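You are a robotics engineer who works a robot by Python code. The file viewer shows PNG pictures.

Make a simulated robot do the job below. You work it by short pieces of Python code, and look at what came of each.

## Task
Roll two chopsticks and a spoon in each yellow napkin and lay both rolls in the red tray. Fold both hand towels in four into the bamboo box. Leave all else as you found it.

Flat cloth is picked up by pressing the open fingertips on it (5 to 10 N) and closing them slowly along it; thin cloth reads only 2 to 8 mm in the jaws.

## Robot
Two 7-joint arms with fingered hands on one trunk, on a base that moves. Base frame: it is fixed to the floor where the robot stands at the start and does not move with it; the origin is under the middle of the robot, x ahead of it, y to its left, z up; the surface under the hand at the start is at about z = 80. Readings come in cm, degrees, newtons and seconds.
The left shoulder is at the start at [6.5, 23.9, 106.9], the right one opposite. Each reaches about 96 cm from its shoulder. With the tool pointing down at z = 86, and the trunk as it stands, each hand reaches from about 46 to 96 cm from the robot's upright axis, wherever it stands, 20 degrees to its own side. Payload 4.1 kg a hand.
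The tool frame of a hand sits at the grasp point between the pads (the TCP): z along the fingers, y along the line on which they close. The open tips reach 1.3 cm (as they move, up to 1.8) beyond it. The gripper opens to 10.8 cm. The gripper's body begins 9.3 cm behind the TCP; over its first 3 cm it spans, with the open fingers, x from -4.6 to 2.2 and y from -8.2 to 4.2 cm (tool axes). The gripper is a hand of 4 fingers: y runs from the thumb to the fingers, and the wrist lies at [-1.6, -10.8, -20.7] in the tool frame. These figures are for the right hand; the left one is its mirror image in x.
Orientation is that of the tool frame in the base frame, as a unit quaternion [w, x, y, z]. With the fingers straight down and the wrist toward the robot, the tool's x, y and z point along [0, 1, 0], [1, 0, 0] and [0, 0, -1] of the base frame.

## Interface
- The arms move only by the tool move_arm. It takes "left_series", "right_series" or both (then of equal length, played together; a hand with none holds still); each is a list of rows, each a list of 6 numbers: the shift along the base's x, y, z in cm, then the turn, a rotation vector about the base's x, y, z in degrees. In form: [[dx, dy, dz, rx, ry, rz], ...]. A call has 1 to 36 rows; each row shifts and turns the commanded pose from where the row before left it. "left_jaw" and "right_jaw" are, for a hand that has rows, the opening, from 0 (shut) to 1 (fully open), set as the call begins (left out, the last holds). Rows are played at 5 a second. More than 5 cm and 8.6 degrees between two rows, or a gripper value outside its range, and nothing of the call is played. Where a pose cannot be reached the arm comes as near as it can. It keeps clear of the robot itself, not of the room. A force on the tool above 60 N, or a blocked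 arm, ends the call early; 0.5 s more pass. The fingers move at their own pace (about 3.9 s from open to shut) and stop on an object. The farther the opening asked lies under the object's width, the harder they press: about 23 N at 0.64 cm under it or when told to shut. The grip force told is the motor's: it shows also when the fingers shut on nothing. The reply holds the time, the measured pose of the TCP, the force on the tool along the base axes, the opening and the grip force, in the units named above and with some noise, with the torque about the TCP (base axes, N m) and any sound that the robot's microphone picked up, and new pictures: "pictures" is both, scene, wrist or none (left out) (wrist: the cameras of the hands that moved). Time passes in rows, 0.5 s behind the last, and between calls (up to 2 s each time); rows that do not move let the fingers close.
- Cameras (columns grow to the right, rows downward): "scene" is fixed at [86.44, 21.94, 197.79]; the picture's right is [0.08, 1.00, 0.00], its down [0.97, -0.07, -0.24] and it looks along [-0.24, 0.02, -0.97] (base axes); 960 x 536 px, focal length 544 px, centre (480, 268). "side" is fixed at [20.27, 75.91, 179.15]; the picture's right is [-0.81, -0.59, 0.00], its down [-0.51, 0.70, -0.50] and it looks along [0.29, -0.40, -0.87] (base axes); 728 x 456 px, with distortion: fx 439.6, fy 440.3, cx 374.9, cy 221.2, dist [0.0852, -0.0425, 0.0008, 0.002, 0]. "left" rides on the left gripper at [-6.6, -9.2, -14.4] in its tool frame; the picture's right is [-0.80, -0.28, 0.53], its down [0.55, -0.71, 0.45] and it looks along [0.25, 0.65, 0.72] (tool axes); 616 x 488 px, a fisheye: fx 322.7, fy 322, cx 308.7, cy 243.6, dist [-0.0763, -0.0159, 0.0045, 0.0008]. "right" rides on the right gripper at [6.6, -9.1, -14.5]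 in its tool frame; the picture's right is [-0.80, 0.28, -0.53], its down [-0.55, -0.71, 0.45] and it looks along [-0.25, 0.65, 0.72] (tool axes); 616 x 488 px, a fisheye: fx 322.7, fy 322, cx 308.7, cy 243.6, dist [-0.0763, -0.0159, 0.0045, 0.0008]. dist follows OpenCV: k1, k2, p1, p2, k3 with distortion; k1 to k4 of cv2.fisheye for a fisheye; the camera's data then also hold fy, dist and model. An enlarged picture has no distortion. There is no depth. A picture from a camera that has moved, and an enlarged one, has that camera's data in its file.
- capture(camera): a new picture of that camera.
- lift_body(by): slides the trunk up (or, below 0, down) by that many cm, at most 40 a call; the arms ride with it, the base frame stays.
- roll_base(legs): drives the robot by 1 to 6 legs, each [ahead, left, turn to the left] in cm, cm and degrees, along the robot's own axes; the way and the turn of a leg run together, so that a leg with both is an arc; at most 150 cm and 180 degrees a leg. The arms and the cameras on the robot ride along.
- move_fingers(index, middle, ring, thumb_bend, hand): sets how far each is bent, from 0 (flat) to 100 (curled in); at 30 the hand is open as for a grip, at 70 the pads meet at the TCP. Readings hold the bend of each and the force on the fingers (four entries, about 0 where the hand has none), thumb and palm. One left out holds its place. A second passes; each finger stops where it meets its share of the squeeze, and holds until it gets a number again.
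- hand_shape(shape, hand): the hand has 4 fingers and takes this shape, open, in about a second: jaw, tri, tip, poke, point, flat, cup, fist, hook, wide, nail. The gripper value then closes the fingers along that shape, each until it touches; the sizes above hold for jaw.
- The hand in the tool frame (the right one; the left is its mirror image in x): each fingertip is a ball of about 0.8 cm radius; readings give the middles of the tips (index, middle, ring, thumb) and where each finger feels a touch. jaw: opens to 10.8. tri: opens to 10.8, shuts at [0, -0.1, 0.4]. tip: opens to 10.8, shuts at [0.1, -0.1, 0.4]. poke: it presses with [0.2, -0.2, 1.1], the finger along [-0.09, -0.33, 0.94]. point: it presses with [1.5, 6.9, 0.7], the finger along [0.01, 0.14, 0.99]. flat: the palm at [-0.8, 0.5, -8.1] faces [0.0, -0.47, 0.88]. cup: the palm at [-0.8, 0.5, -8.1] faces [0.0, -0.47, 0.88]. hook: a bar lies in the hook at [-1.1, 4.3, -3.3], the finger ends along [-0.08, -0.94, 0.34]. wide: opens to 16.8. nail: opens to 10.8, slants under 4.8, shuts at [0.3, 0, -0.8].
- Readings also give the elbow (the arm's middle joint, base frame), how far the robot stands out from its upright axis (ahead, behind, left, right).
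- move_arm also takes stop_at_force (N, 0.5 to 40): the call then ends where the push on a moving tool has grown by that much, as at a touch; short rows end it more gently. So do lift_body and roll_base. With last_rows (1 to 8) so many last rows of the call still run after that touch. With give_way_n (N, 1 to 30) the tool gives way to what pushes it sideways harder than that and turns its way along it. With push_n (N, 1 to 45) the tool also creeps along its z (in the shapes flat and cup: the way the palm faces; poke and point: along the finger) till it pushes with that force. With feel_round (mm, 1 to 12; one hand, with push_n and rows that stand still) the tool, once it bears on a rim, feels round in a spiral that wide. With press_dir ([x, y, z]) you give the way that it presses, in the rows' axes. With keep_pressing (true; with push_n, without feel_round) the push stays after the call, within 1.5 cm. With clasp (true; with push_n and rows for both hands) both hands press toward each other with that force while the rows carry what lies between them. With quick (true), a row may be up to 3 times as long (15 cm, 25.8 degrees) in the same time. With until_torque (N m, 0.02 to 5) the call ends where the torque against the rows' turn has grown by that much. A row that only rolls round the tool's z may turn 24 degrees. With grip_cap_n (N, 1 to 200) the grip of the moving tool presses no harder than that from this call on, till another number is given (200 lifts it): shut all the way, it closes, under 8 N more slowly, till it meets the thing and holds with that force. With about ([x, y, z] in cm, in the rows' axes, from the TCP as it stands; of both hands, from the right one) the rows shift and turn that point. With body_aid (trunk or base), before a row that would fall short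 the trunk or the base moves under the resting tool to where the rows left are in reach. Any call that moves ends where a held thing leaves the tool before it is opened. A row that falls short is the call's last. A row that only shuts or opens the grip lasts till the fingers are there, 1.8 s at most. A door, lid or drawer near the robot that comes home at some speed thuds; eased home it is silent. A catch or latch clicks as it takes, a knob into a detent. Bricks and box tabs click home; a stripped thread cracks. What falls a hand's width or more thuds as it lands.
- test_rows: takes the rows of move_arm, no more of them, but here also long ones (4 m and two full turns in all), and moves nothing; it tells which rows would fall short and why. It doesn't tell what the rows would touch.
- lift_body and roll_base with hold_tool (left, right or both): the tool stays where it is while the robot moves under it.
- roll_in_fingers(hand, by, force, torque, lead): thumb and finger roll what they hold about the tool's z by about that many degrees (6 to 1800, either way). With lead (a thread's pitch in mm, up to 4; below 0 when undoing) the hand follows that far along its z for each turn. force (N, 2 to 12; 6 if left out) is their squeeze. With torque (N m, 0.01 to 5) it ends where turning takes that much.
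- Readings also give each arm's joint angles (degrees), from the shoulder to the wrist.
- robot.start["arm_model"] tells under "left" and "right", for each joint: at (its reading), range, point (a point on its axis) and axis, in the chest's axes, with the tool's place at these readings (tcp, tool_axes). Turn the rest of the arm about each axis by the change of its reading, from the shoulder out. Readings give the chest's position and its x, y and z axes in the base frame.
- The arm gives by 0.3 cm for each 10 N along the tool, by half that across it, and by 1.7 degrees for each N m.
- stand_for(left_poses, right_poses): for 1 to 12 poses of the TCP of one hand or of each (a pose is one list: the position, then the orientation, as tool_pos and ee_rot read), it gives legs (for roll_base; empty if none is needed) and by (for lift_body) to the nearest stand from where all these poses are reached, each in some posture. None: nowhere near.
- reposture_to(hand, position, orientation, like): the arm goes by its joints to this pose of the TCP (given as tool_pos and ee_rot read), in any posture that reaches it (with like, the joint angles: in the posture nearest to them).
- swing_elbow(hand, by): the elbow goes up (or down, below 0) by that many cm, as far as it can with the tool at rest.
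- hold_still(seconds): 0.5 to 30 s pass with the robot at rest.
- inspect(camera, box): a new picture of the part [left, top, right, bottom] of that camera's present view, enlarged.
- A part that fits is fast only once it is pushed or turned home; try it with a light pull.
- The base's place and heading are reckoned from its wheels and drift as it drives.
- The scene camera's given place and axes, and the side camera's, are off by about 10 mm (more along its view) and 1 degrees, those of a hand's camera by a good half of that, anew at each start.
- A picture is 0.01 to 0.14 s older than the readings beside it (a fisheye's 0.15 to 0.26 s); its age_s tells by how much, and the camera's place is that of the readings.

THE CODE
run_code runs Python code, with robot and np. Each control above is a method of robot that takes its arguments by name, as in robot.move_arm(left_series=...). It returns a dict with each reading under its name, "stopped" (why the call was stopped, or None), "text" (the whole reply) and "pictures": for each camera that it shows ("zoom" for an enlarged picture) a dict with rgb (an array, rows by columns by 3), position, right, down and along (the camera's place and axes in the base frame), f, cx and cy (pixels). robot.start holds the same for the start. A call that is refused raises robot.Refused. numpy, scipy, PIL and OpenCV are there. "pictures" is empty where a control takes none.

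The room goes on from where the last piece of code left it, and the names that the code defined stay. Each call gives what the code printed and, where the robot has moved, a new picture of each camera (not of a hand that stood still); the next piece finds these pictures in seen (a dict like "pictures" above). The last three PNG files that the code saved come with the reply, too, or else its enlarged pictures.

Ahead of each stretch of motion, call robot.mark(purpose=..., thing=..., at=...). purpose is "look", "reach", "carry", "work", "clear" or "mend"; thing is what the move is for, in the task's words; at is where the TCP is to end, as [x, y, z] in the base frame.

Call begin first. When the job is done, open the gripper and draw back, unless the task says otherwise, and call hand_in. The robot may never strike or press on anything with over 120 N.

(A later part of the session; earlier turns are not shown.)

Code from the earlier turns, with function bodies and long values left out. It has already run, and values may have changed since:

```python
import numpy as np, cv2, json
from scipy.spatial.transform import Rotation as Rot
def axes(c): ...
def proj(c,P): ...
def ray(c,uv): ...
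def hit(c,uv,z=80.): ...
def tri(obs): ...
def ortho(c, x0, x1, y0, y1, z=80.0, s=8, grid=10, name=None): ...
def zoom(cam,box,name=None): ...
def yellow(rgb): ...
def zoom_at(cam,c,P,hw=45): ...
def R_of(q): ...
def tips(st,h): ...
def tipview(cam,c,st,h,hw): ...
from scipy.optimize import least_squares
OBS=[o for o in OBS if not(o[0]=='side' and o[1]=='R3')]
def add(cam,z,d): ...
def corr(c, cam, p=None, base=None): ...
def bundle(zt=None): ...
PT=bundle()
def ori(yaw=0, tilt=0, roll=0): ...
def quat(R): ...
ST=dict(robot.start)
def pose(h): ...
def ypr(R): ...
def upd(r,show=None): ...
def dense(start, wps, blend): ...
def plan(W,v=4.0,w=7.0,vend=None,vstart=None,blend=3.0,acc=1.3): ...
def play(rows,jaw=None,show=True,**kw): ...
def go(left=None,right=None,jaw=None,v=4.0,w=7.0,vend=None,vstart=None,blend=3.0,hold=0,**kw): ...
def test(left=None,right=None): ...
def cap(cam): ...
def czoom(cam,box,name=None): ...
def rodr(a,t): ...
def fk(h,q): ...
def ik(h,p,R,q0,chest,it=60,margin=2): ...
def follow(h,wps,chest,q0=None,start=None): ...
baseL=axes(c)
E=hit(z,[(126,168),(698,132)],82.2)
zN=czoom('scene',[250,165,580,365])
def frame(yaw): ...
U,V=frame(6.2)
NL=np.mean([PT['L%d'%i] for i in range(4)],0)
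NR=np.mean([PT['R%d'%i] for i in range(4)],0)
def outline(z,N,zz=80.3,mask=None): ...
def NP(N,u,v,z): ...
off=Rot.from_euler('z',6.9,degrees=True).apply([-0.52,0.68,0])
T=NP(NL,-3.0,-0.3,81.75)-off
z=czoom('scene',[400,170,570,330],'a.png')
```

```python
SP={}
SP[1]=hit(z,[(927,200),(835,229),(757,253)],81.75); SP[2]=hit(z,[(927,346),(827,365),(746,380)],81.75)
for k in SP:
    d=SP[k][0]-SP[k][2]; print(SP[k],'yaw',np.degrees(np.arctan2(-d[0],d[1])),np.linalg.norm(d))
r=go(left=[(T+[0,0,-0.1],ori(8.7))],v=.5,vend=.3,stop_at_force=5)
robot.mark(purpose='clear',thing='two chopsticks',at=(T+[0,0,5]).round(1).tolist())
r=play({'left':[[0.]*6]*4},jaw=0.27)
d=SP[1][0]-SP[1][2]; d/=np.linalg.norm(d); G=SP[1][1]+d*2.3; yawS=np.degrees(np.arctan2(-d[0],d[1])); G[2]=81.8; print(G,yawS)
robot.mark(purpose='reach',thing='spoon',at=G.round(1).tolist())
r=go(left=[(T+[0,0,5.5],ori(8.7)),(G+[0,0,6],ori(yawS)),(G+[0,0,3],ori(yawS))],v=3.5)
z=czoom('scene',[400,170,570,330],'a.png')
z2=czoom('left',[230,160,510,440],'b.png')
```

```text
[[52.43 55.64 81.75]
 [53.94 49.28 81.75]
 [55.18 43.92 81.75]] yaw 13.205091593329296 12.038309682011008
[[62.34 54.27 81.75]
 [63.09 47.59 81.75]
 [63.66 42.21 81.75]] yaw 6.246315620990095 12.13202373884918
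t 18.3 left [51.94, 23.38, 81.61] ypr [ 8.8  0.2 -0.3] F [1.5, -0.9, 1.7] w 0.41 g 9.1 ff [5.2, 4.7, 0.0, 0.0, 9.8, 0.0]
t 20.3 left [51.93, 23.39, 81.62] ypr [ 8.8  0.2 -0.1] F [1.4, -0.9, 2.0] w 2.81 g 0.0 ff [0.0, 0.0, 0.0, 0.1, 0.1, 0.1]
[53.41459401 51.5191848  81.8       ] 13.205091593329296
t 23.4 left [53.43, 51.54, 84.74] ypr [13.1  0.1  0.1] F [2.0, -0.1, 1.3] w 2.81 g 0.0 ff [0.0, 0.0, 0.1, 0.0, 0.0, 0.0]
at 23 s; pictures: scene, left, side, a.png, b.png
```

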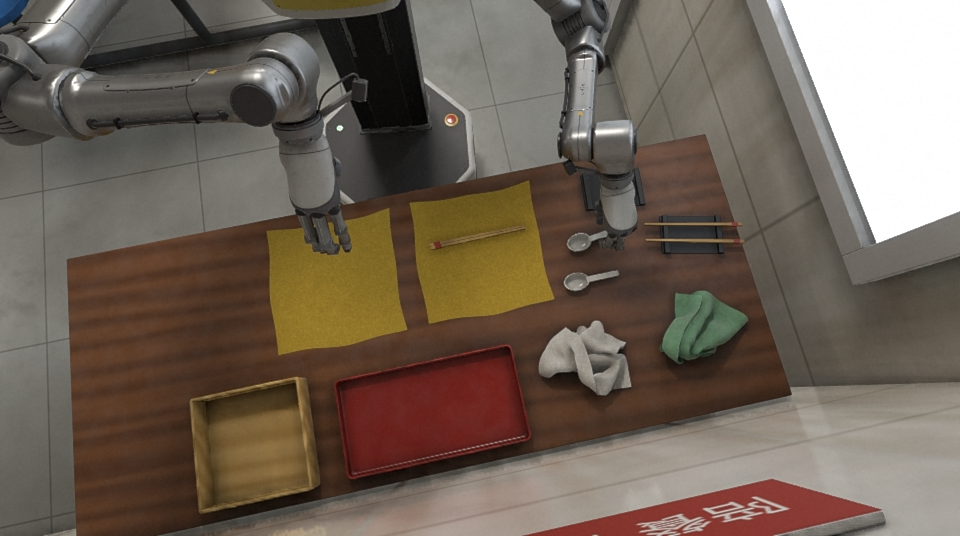

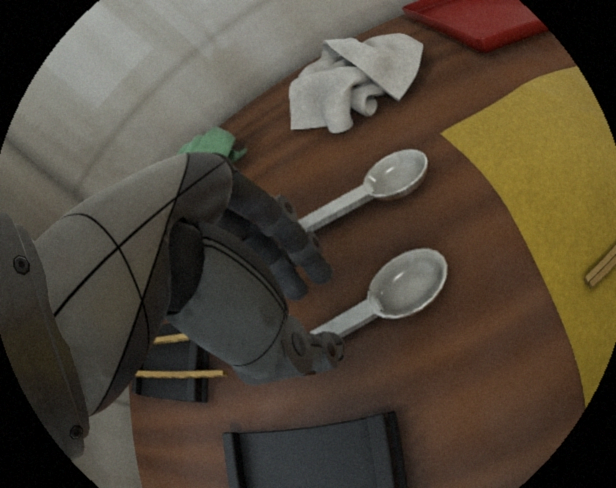

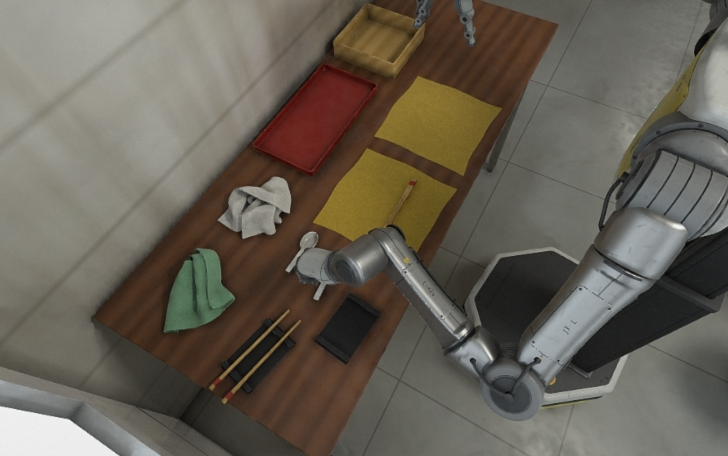

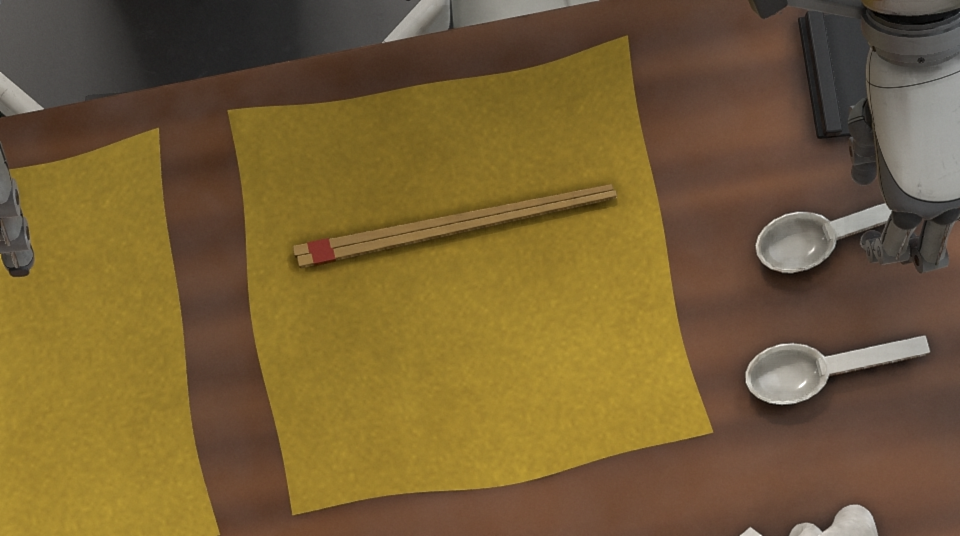

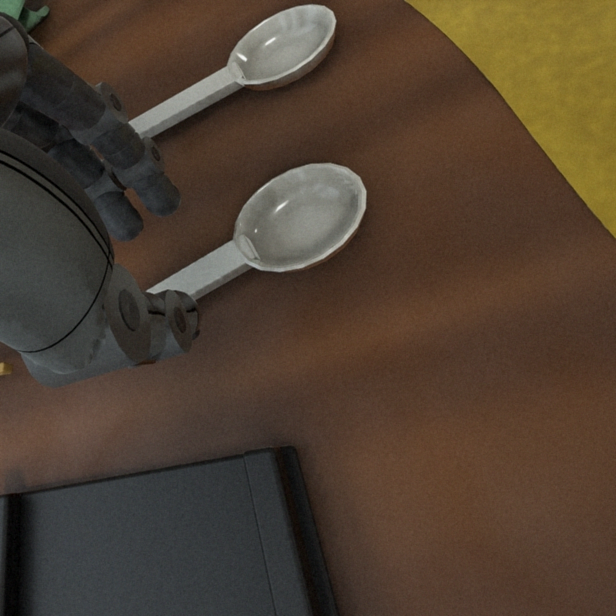

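```python
CH=hit(z,[(296,255),(614,191)],81.0); dd=CH[1]-CH[0]; yawC=np.degrees(np.arctan2(-dd[0],dd[1])); print(CH,yawC,(CH-NL)@U,(CH-NL)@V)
print('neck',tri([(z,(835,229)),(z2,(239,252))]),'tip',tri([(z,(757,253)),(z2,(362,182))]))
r=go(left=[(G+[0,0,-0.05],ori(yawS))],v=1.2,vend=.5,stop_at_force=6)
r=play({'left':[[0.]*6]*5},jaw=0,grip_cap_n=9)
print(ST['left_fingertips'],ST['left_bend'])
z=czoom('scene',[545,190,705,280],'b.png')
z2=czoom('left',[230,160,510,440],'a.png')
```

```text
[[52.68 13.41 81.  ]
 [49.91 34.98 81.  ]] 7.317820673976057 [-2.79499357 -3.21924564] [-10.95974645  10.78324806]
neck (array([53.91, 49.24, 81.57]), [0.08, 0.08]) tip (array([55.11, 43.91, 81.53]), [0.05, 0.05])
t 25.0 left [53.34, 51.53, 81.75] ypr [13.1  0.1  0.1] F [1.0, 0.6, -0.3] w 2.81 g 0.2 ff [0.0, 0.0, 0.0, 0.1, 0.1, 0.0]
t 27.5 left [53.35, 51.5, 81.77] ypr [13.1  0.1  0.1] F [1.0, 0.5, -0.3] w 0.78 g 8.8 ff [4.1, 4.3, 0.0, 0.0, 8.4, 0.0]
[[-0.89, 1.15, 0.38], [0.88, 1.09, 0.36], [2.75, -0.4, -7.04], [-0.06, -1.19, 0.29]] [66.0, 67.0, 100.0, 67.0]
at 28 s; pictures: scene, left, side, b.png, a.png
```

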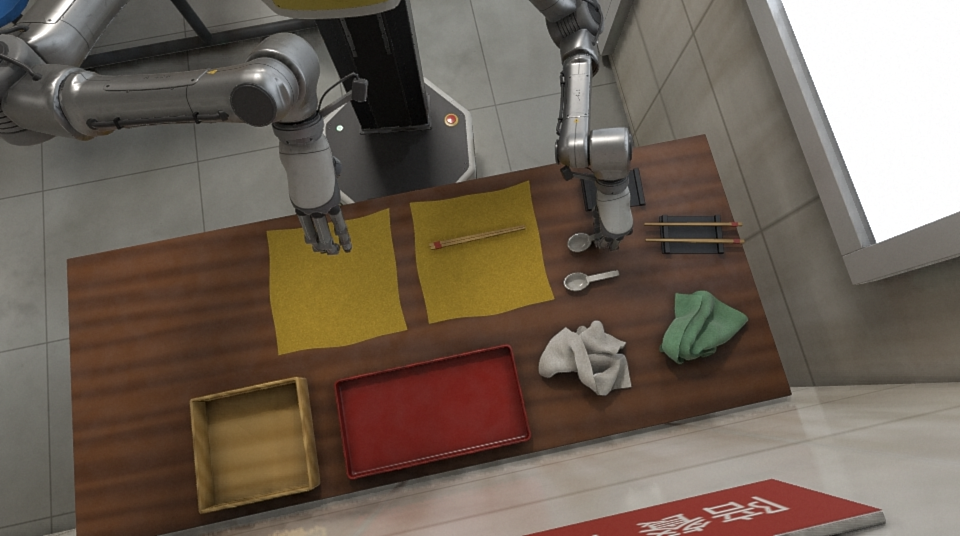

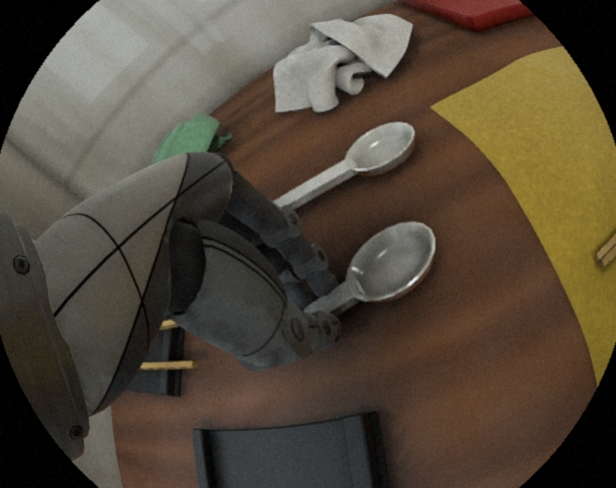

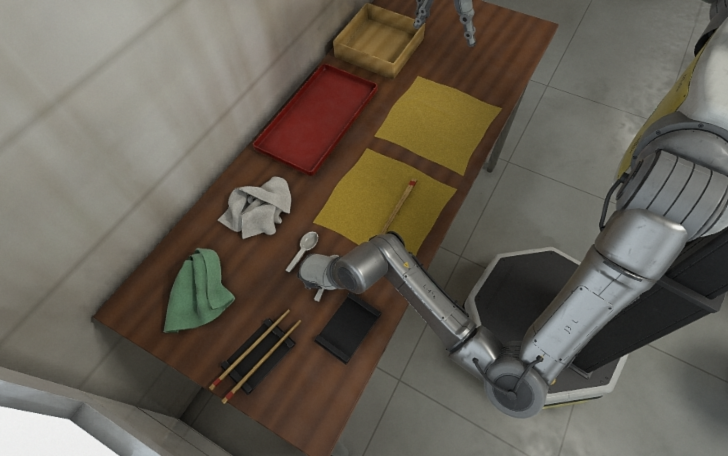

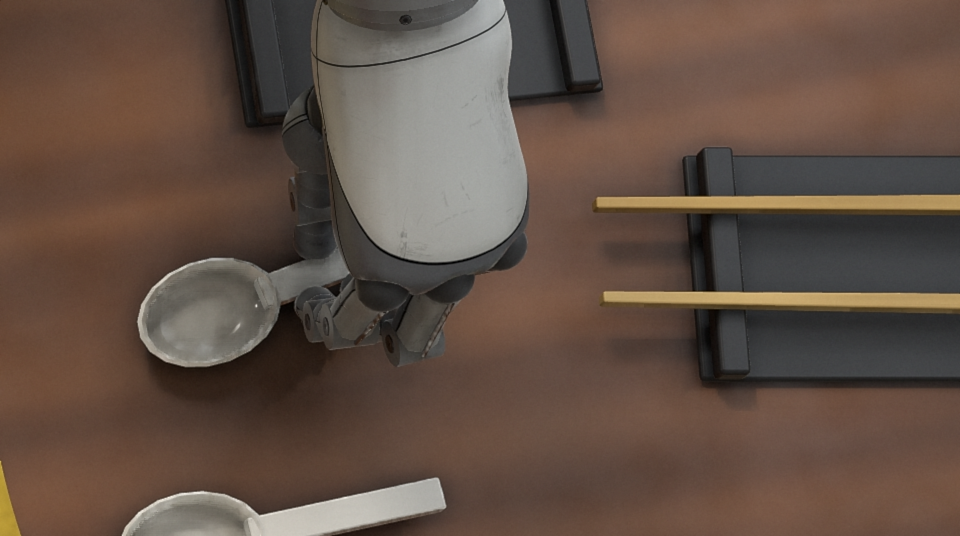

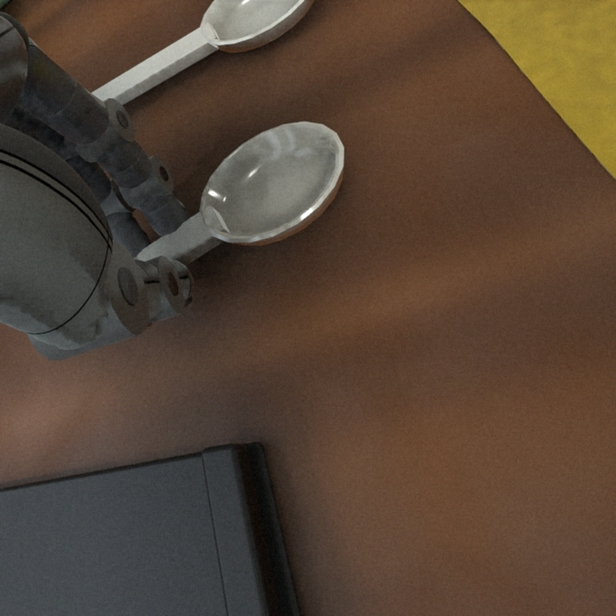

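```python
def rimfit(obs,x0):
    # fit an ellipse (2.72 x 2.0 half axes) in 3D to rim pixels
    th=np.linspace(0,2*np.pi,240)
    def pts(x): return Rot.from_euler('ZYX',x[3:6],degrees=True).apply(np.c_[x[6]*np.cos(th),x[7]*np.sin(th),0*th])+x[:3]
    def res(x):
        r=[]
        for c,uvs in obs:
            q=proj(c,pts(x)); s=np.linalg.norm(x[:3]-c['position'])/c['f']
            for uv in uvs: r.append(np.min(np.linalg.norm(q-uv,axis=1))*s)
        return np.r_[r,(x[6]-2.0)*.5,(x[7]-2.72)*.5]
    s=least_squares(res,x0,diff_step=1e-3,x_scale=[1,1,1,20,20,20,1,1]); return s.x.round(2),np.abs(s.fun).max()
print(rimfit([(z,[(138,325),(160,277),(222,257),(268,275),(279,305),(255,347),(200,367),(155,357)]),(z2,[(201,205),(225,160),(265,130),(305,122),(335,137),(344,160),(325,200),(285,232),(245,242),(213,232)])],[54.5,46.5,81.6,13,5,1,2.0,2.72]))
print('neck',tri([(z,(277,288)),(z2,(207,224))]))
```

```text
(array([54.65, 46.55, 81.77, 13.96,  4.79, -0.97,  2.05,  2.71]), np.float64(0.08372037172113055))
neck (array([53.93, 49.19, 81.61]), [0.11, 0.11])
at 28 s; pictures: none, as the robot has not moved
```

```python
off=Rot.from_euler('z',-6.7,degrees=True).apply([1.25,-4.95,0])
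T=NP(NL,-3.0,-1.0,82.65)-off; print(T)
robot.mark(purpose='carry',thing='spoon to the left yellow napkin',at=T.round(1).tolist())
r=go(left=[(G+[0,0,5],ori(13)),(T+[0,0,4.5],ori(6.4)),(T+[0,0,0.1],ori(6.4))],v=3.0,vend=.3)
z=czoom('scene',[430,190,550,290],'a.png')
z2=czoom('left',[230,160,510,440],'b.png')
z3=czoom('side',[340,150,460,260],'c.png')
```

```text
[50.7366033  28.35138411 82.65      ]
t 30.6 left [50.75, 28.32, 82.75] ypr [ 6.6 -0.2 -0.2] F [1.3, 0.2, 1.4] w 0.78 g 8.7 ff [4.0, 4.3, 0.0, 0.1, 8.2, 0.0]
at 31 s; pictures: scene, left, side, a.png, b.png, c.png
```

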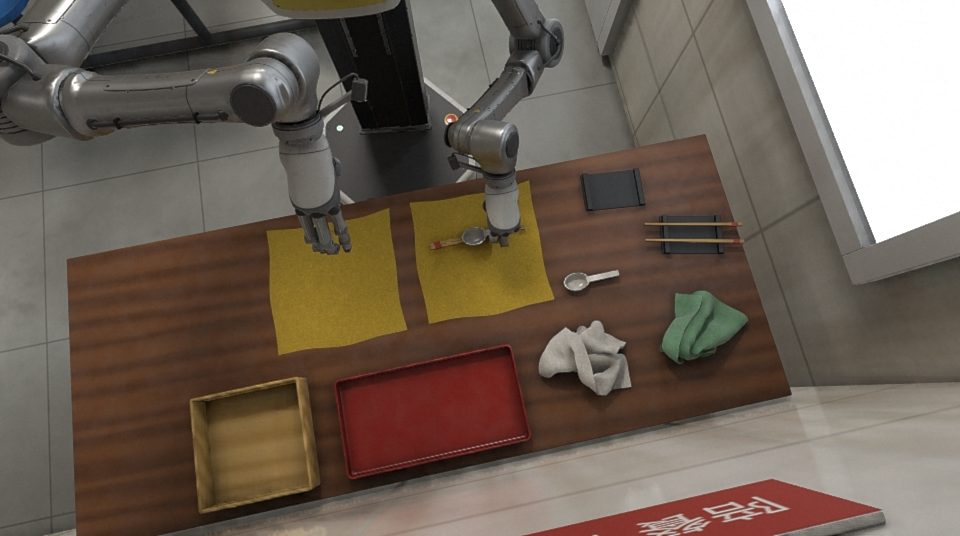

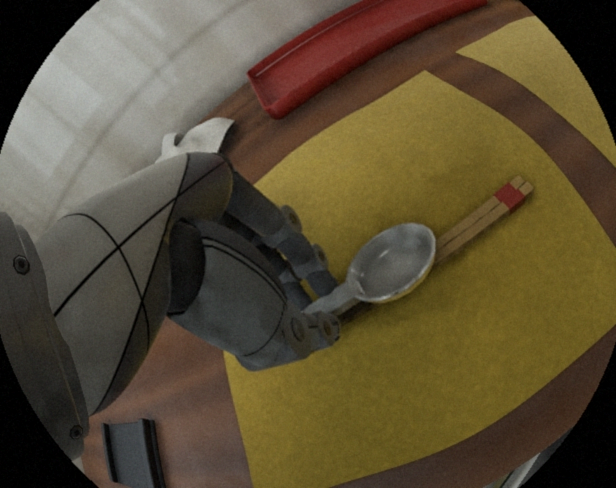

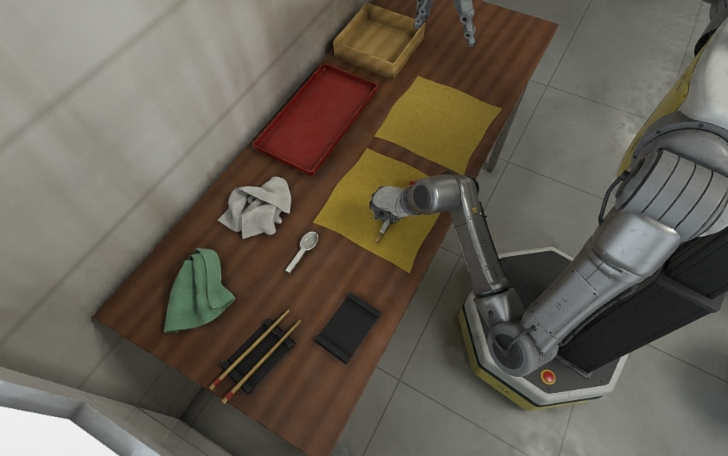

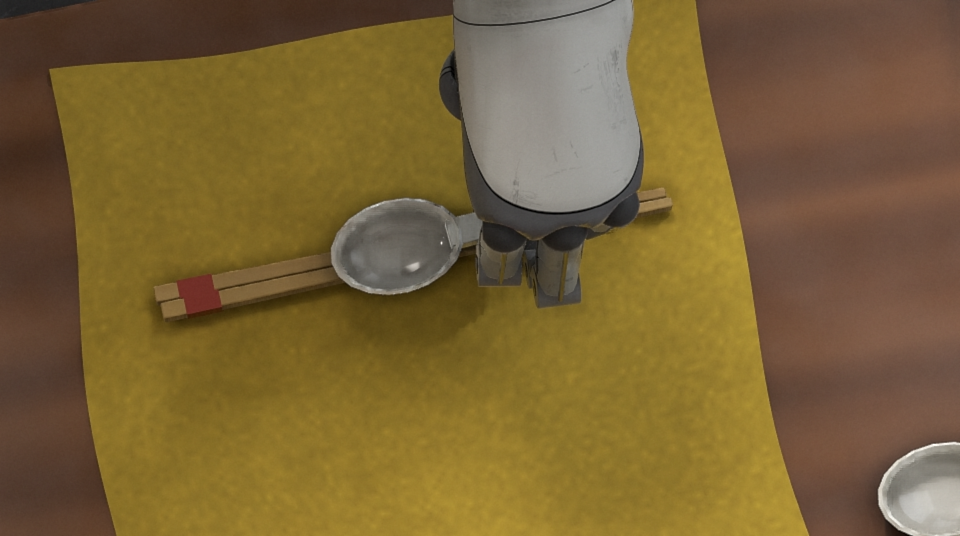

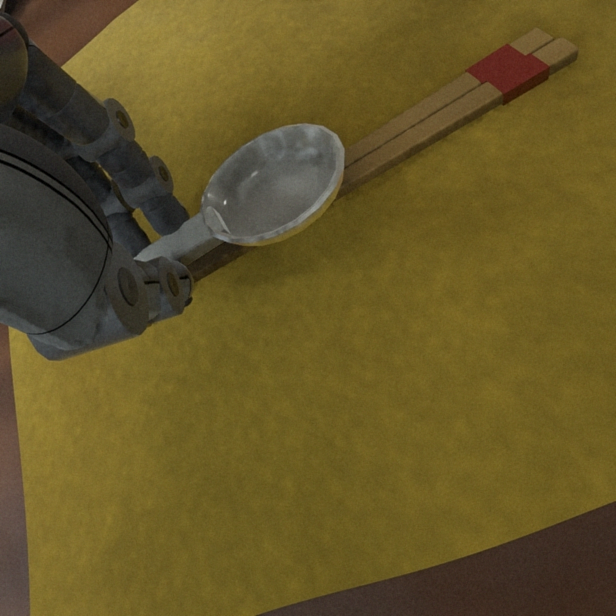

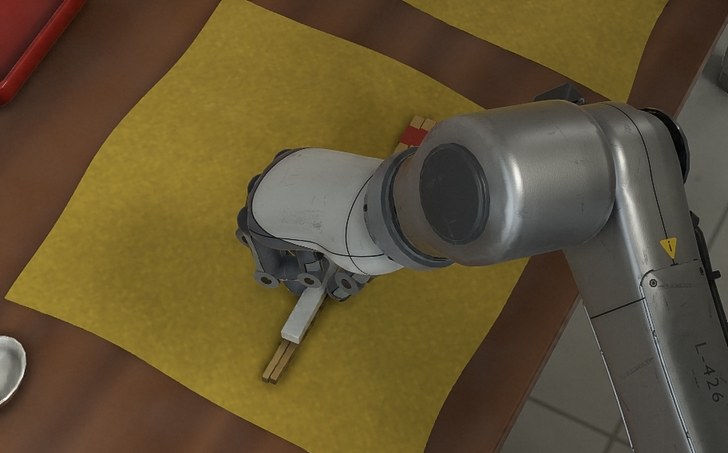

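```python
r=go(left=[(T+[0,0,-0.1],ori(6.4))],v=.5,vend=.3)
robot.mark(purpose='clear',thing='spoon',at=(T+[0,0,5]).round(1).tolist())
r=play({'left':[[0.]*6]*4},jaw=0.3)
PL=NP(NL,-10.65,10.3,81.6); PR=NP(NL,-10.65,-10.3,81.6)
robot.mark(purpose='reach',thing='near edge of the left yellow napkin',at=PL.round(1).tolist())
r=go(left=[(T+[0,0,4],ori(6.4)),(PL+[0,0,4.5],ori(6.2))],v=3.0)
z=czoom('scene',[400,170,570,330],'a.png')
z3=czoom('side',[310,140,470,280],'c.png')
ch=np.array(ST['chest position']); print(ST['left_joint angles'],ST['left_elbow'],ch)
for q0 in([30,30,-50,110,0,-90,60],[40,30,-50,110,30,-90,70],[20,50,-50,120,0,-80,70]):
    q,e,el=ik('right',PR+[0,0,6],ori(6.2),q0,ch); print(q.round(0),e,el.round(0))
```

```text
t 31.3 left [50.73, 28.44, 82.54] ypr [ 6.3 -0.2  0.2] F [1.8, -0.4, 2.0] w 0.78 g 9.1 ff [4.0, 4.3, 0.0, 0.1, 8.1, 0.0]
t 33.6 left [50.72, 28.41, 82.57] ypr [ 6.3 -0.2 -0. ] F [1.7, -0.6, 1.8] w 3.1 g 0.1 ff [0.0, 0.1, 0.0, 0.1, 0.1, 0.0]
t 35.4 left [42.65, 33.71, 86.13] ypr [ 6.3 -0.2 -0. ] F [1.1, -1.0, 1.6] w 3.1 g 0.0 ff [0.0, 0.1, 0.0, 0.0, 0.1, 0.1]
[-11.9, 33.8, -14.1, 139.3, 8.8, -84.0, 36.6] [1.9, 44.5, 93.8] [  0.39   0.13 125.78]
[  31.   -0.  -69.  109.   -7. -106.   70.] 0.00021599686370548952 [ 28. -19.  93.]
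[  42.    6.  -77.  111.    4. -106.   85.] 0.0003322374860653362 [ 34. -22.  97.]
[  35.    2.  -72.  110.   -3. -107.   75.] 0.00194920775082434 [ 30. -20.  95.]
at 35 s; pictures: scene, left, side, a.png, c.png
```

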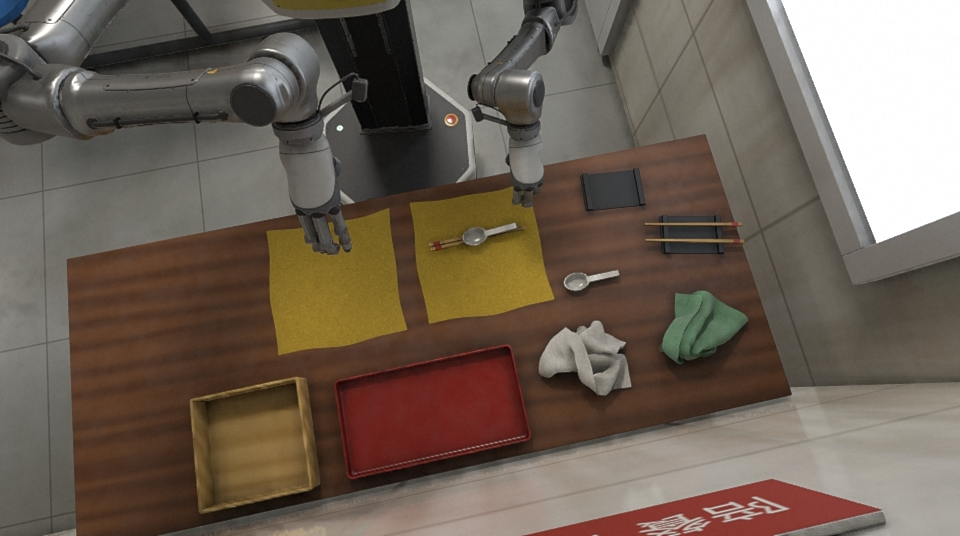

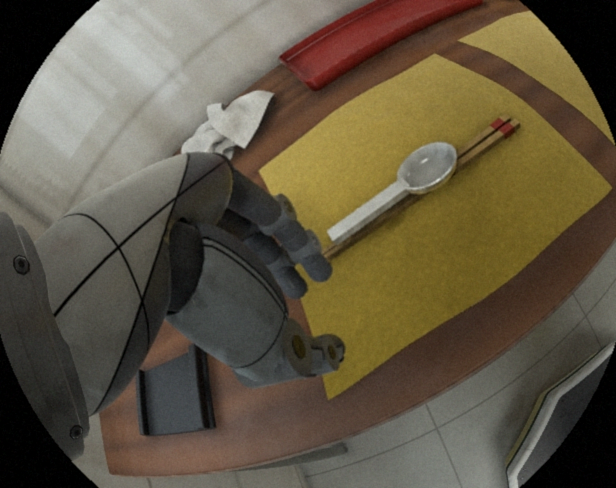

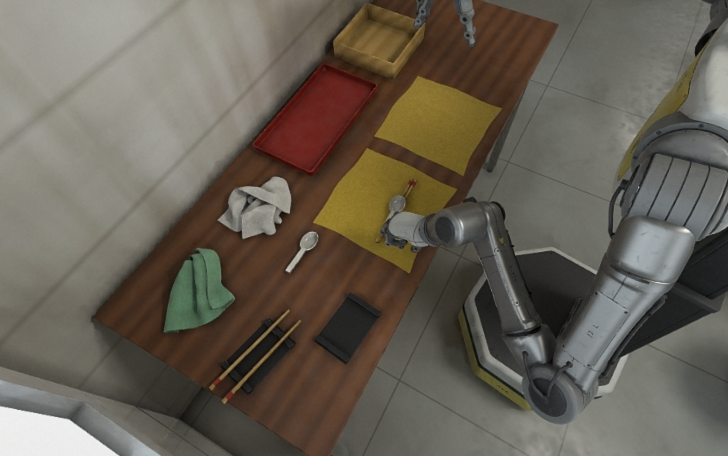

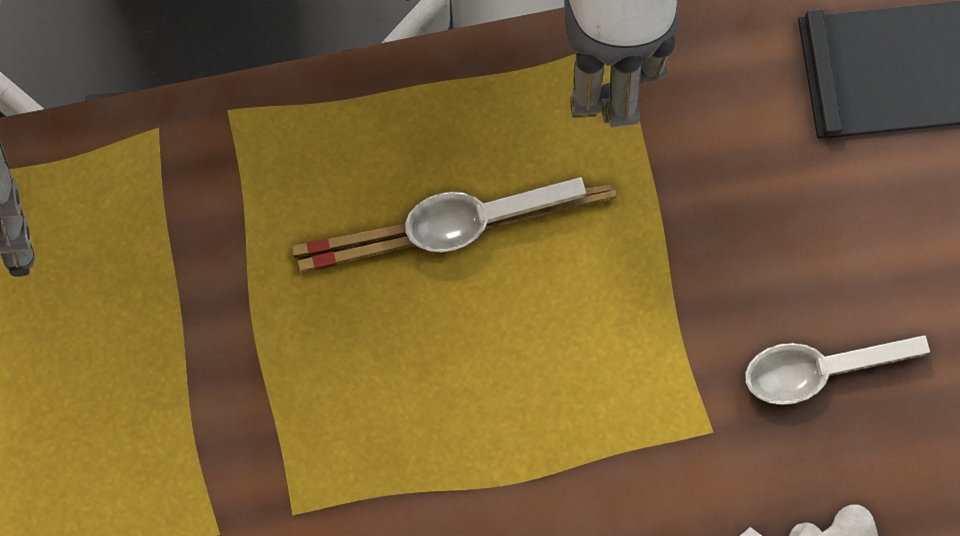

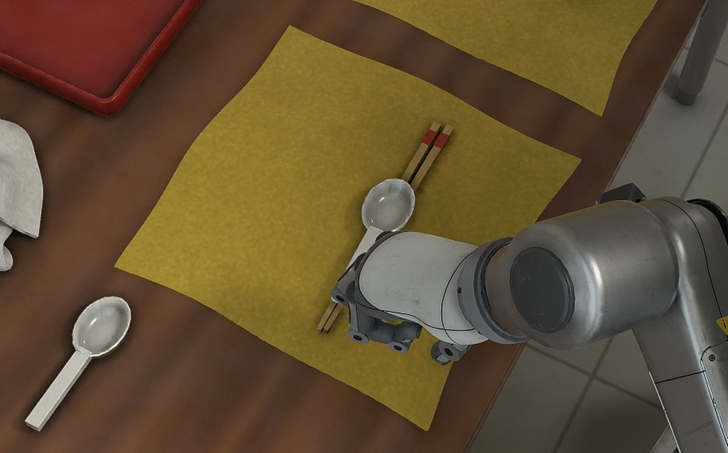

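```python
robot.mark(purpose='reach',thing='near edge of the left yellow napkin',at=PR.round(1).tolist())
P1=np.array([48,6,96.]); q,e,el=ik('right',P1,ori(6.2),[45,15,-65,115,15,-105,80],ch); print(q.round(0),e,el)
r=upd(robot.reposture_to(hand='right',position=P1.tolist(),orientation=quat(ori(6.2)),like=q.round(1).tolist()),['right'])
print(ST['right_joint angles'],ST['right_elbow'])
upd(robot.hand_shape(shape='tri',hand='right'))
print(test(right=[(PR+[0,0,4.5],ori(6.2)),(PR,ori(6.2)),(PR+[3,0,5],ori(6.2,15)),(PR+[9,1,3],ori(6.2,50))],left=[(PL+[0,0,4.5],ori(6.2)),(PL,ori(6.2)),(PL+[3,0,5],ori(6.2,15)),(PL+[9,1,3],ori(6.2,50))]))
```

```text
[  48.   16.  -68.  126.   16. -113.   84.] 0.0021651162173228354 [ 38.14869257 -27.44411896 102.10400743]
t 41.0 right [47.98, 6.0, 96.04] ypr [ 6.3  0.  -0.2] F [-0.6, -0.3, -0.5] w 10.79 g 0.3 ff [0.1, 0.0, 0.0, 0.1, 0.0, 0.1]
[52.3, 18.5, -71.4, 127.1, 19.5, -111.8, 88.7] [39.7, -28.4, 104.3]
every row is in reach
left fingertips at the last pose, as now bent (base frame): [[52.8, 33.8, 82.4], [52.5, 35.7, 82.5], [55.3, 37.8, 89.0], [49.8, 34.7, 86.2]]
right fingertips at the last pose, as now bent (base frame): [[57.3, 15.6, 79.7], [57.6, 13.6, 79.6], [57.7, 11.9, 88.7], [49.8, 13.1, 89.1]]
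at 42 s; pictures: scene, right, side
```

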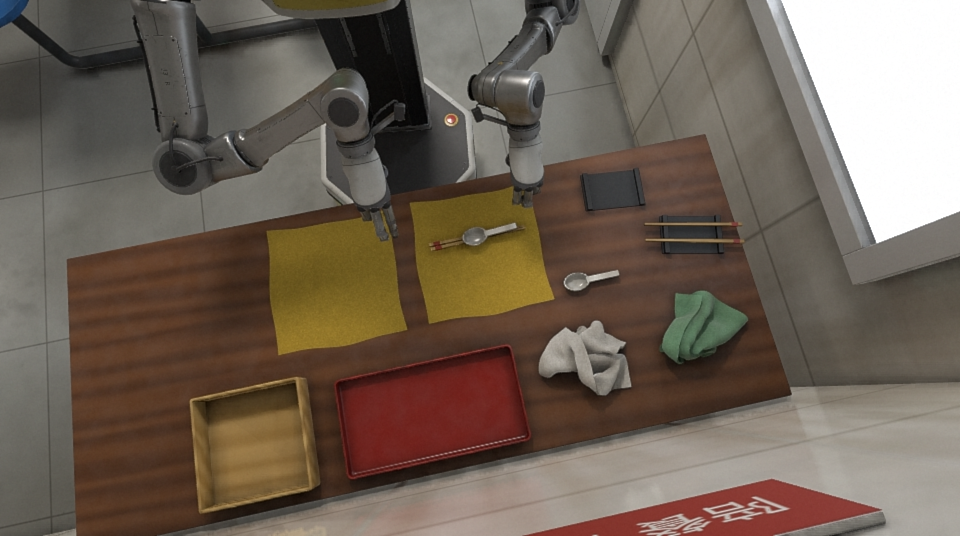

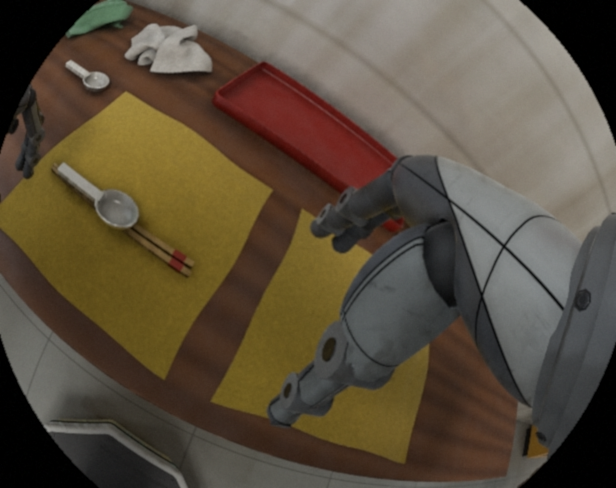

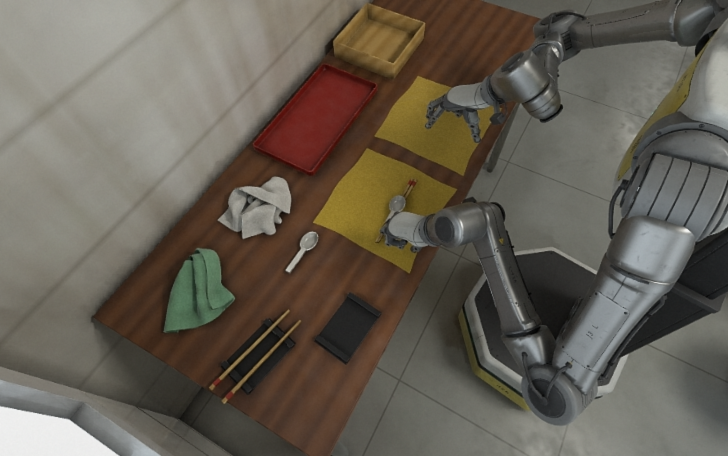

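```python
Rp=ori(6.2,-1.5)
r=go(right=[(PR+[0,0,4.5],Rp)],jaw=0.3,v=1.6,w=4,hold=1)
r=go(left=[(PL+[0,0,0.3],Rp)],right=[(PR+[0,0,0.3],Rp)],v=1.5,vend=.4)
print(ST['right_fingertips'],ST['left_fingertips'])
r=play({'left':[[0.]*6]*8,'right':[[0.]*6]*8},push_n=7)
print(r['text'])
z=czoom('left',[230,230,450,450],'a.png'); z=czoom('right',[166,230,386,450],'b.png')
```

```text
t 44.1 right [44.8, 13.23, 86.02] ypr [ 6.2 -1.1  0.1] F [0.0, -0.4, 3.6] w 3.28 g 0.1 ff [0.0, 0.0, 0.1, 0.0, 0.0, 0.1]
t 45.3 left [42.53, 33.65, 81.91] ypr [ 6.  -1.1  0.1] F [1.9, -1.1, 0.9] w 3.1 g 0.1 ff [0.0, 0.0, 0.0, 0.0, 0.1, 0.0]
t 45.3 right [44.8, 13.21, 81.94] ypr [ 6.3 -1.5 -0. ] F [0.7, -0.2, 2.2] w 3.28 g 0.0 ff [0.1, 0.0, 0.0, 0.0, 0.1, 0.1]
[[0.94, 2.44, 0.34], [-0.92, 2.33, 0.4], [-2.71, -0.67, -6.01], [-0.19, -2.42, 0.31]] [[-0.94, 2.42, 0.57], [0.89, 2.38, 0.56], [2.66, -0.78, -6.04], [0.13, -2.46, 0.32]]
t 47.4 left [42.56, 33.65, 81.34] ypr [ 6.  -1.1  0.1] F [1.1, -0.4, 7.4] w 3.16 g 0.0 ff [0.0, 0.0, 0.0, 0.1, 4.5, 0.1]
t 47.4 right [44.76, 13.21, 81.37] ypr [ 6.2 -1.5 -0. ] F [-0.8, -1.6, 7.7] w 3.16 g 0.1 ff [0.0, 0.0, 0.1, 0.0, 1.7, 0.0]
t: 47.4
left_tool_pos: [42.56, 33.65, 81.34]
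left_ee_rot: [0.006, 0.669, 0.743, 0.008]
left_ft_force: [1.1, -0.4, 7.4]
left_mean force: [1.29, -0.75, 4.99]
left_wrist_torque: [0.18, 0.49, 0.27]
left_gripper_width: 3.16
left_grasp_force: 0.0
left_shape: tri
left_bend: [57.0, 58.0, 95.0, 58.0]
left_finger forces: [0.0, 0.0, 0.0, 0.1, 4.5, 0.1]
left_fingertips: [[-0.94, 2.42, 0.57], [0.89, 2.38, 0.56], [2.66, -0.78, -6.04], [0.24, -2.52, 0.32]]
left_touch: [-, -, -, [-0.16, -2.79, 1.31]]
left_joint angles: [-15.0, 32.0, -16.6, 132.7, 4.3, -74.4, 35.7]
left_elbow: [-0.3, 43.3, 93.4]
right_tool_pos: [44.76, 13.21, 81.37]
right_ee_rot: [0.009, 0.668, 0.744, 0.01]
right_ft_force: [-0.8, -1.6, 7.7]
right_mean force: [-0.74, -1.31, 3.27]
right_wrist_torque: [0.07, 0.24, 0.1]
right_gripper_width: 3.16
right_grasp_force: 0.1
right_shape: tri
right_bend: [58.0, 58.0, 95.0, 58.0]
right_finger forces: [0.0, 0.0, 0.1, 0.0, 1.7, 0.0]
right_fingertips: [[0.94, 2.44, 0.34], [-0.92, 2.33, 0.4], [-2.71, -0.67, -6.01], [-0.09, -2.41, 0.35]]
right_touch: [-, -, -, [0.2, -2.66, 1.24]]
right_joint angles: [46.0, 9.3, -88.1, 106.7, 5.6, -97.4, 96.7]
right_elbow: [35.6, -23.4, 99.1]
left joints allow a turn about the tool's z of: [300.0, -20.0]
right joints allow a turn about the tool's z of: [30.0, -170.0]
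trunk travel left (down, up): [-76.5, 17.5]
robot x, y, heading: [0.12, 0.02, 0.1]
stands out: [51.0, 29.0, 51.0, 32.0]
chest position: [0.19, 0.13, 125.74]
chest axes: [[1.0, 0.0, -0.0015], [0.0, 1.0, -0.001], [0.0015, 0.001, 1.0]]
at 47 s; pictures: scene, right, left, side, a.png, b.png
```

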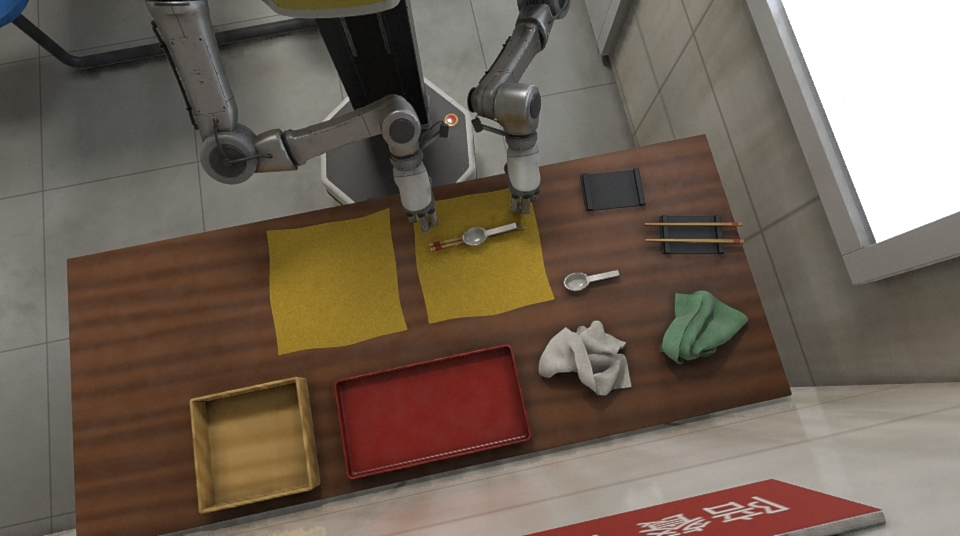

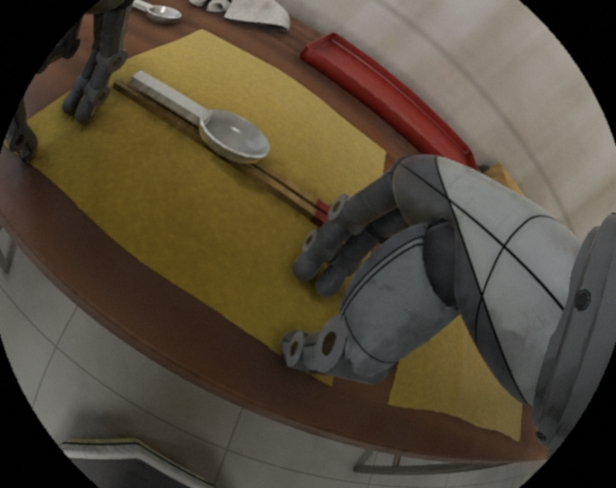

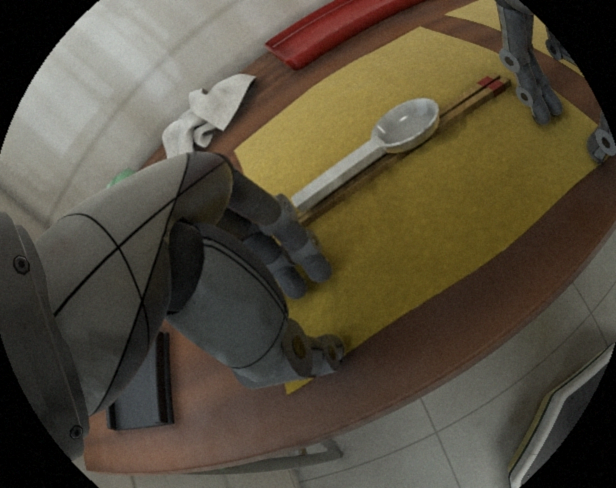

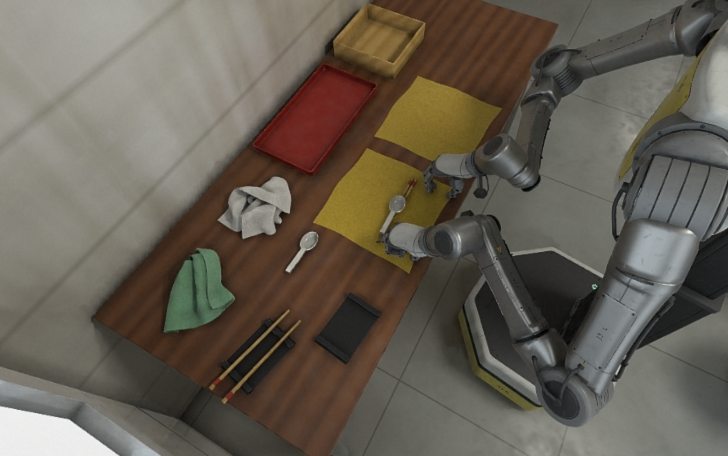

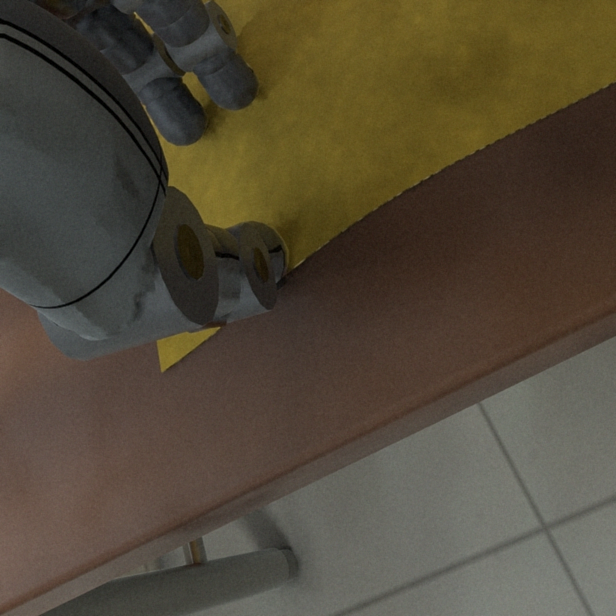

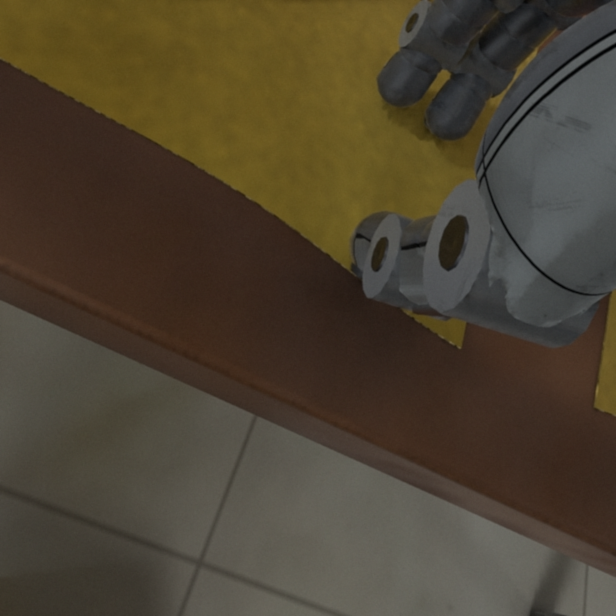

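```python
def tiltrow(deg,dz,n=1,Vv=None):
    Vv=V if Vv is None else Vv
    return [[0,0,dz/n,*[float(x) for x in Vv*deg/n]]]*n
r=play({'left':tiltrow(3,-.15,2)+[[0.]*6]*4,'right':tiltrow(5,-.25,2)+[[0.]*6]*4},push_n=8)
print(ST['left_touch'],ST['right_touch'],ST['left_fingertips'],ST['right_fingertips'])
```

```text
t 49.1 left [42.65, 33.63, 81.35] ypr [ 6.   1.2 -0. ] F [2.0, -0.8, 8.9] w 3.25 g 0.2 ff [0.0, 0.1, 0.0, 0.0, 0.0, 0.0]
t 49.1 right [44.87, 13.25, 81.41] ypr [6.1 2.7 0.2] F [-2.1, -1.1, 7.4] w 3.28 g 0.0 ff [0.0, 0.0, 0.1, 0.0, 0.1, 0.0]
[None, None, None, [-0.16, -2.79, 1.31]] [None, None, None, [0.2, -2.66, 1.24]] [[-1.07, 2.41, 0.39], [0.87, 2.4, 0.46], [2.66, -0.78, -6.04], [0.24, -2.52, 0.32]] [[0.94, 2.44, 0.34], [-0.97, 2.42, 0.48], [-2.71, -0.67, -6.01], [-0.22, -2.36, 0.3]]
at 49 s; pictures: scene, right, side
```

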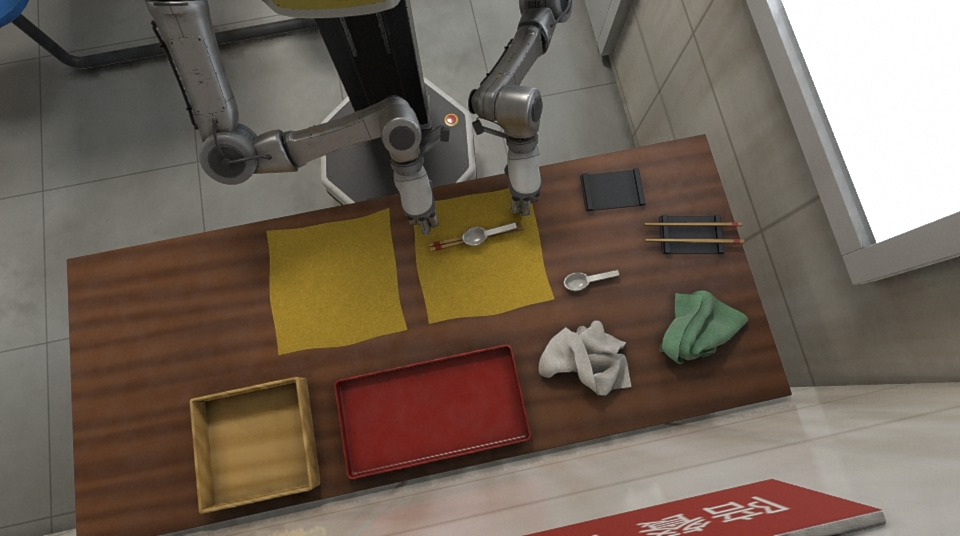

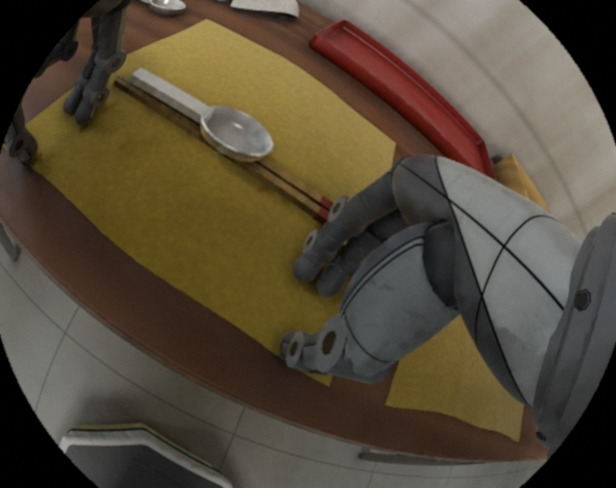

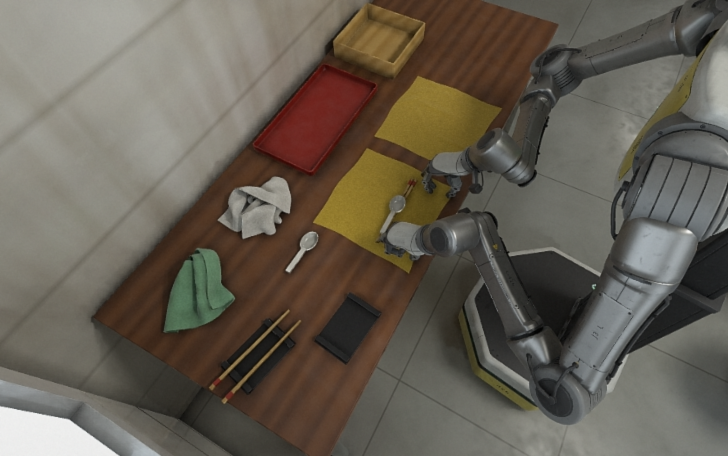

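```python
r=play({'left':[[0.]*6]*9,'right':[[0.]*6]*9},jaw=0,push_n=8,grip_cap_n=20)
print(r.get('left_touch'),r.get('right_touch'),ST['left_fingertips'],ST['right_fingertips'])
z=czoom('left',[230,230,450,450],'a.png'); z=czoom('right',[166,230,386,450],'b.png'); z=czoom('scene',[400,170,570,280],'c.png')
```

```text
t 56.2 left [42.54, 33.73, 81.23] ypr [6.  1.6 0.1] F [1.5, 1.9, 8.4] w 0.0 g 20.1 ff [0.0, 0.0, 0.0, 0.0, 0.0, 0.1]
t 56.2 right [44.79, 13.29, 81.41] ypr [6.3 3.  0.4] F [-2.5, -0.1, 7.5] w 0.0 g 19.7 ff [0.0, 0.0, 0.0, 0.0, 0.0, 0.0]
None None [[-1.25, 0.09, 0.4], [1.04, -0.54, 0.2], [2.66, -0.43, -7.04], [-0.22, -0.05, 0.32]] [[1.06, 0.6, 0.47], [-1.09, -0.95, -0.19], [-2.74, -0.43, -7.08], [0.2, 0.06, 0.26]]
at 59 s; pictures: scene, right, left, side, a.png, b.png, c.png
```

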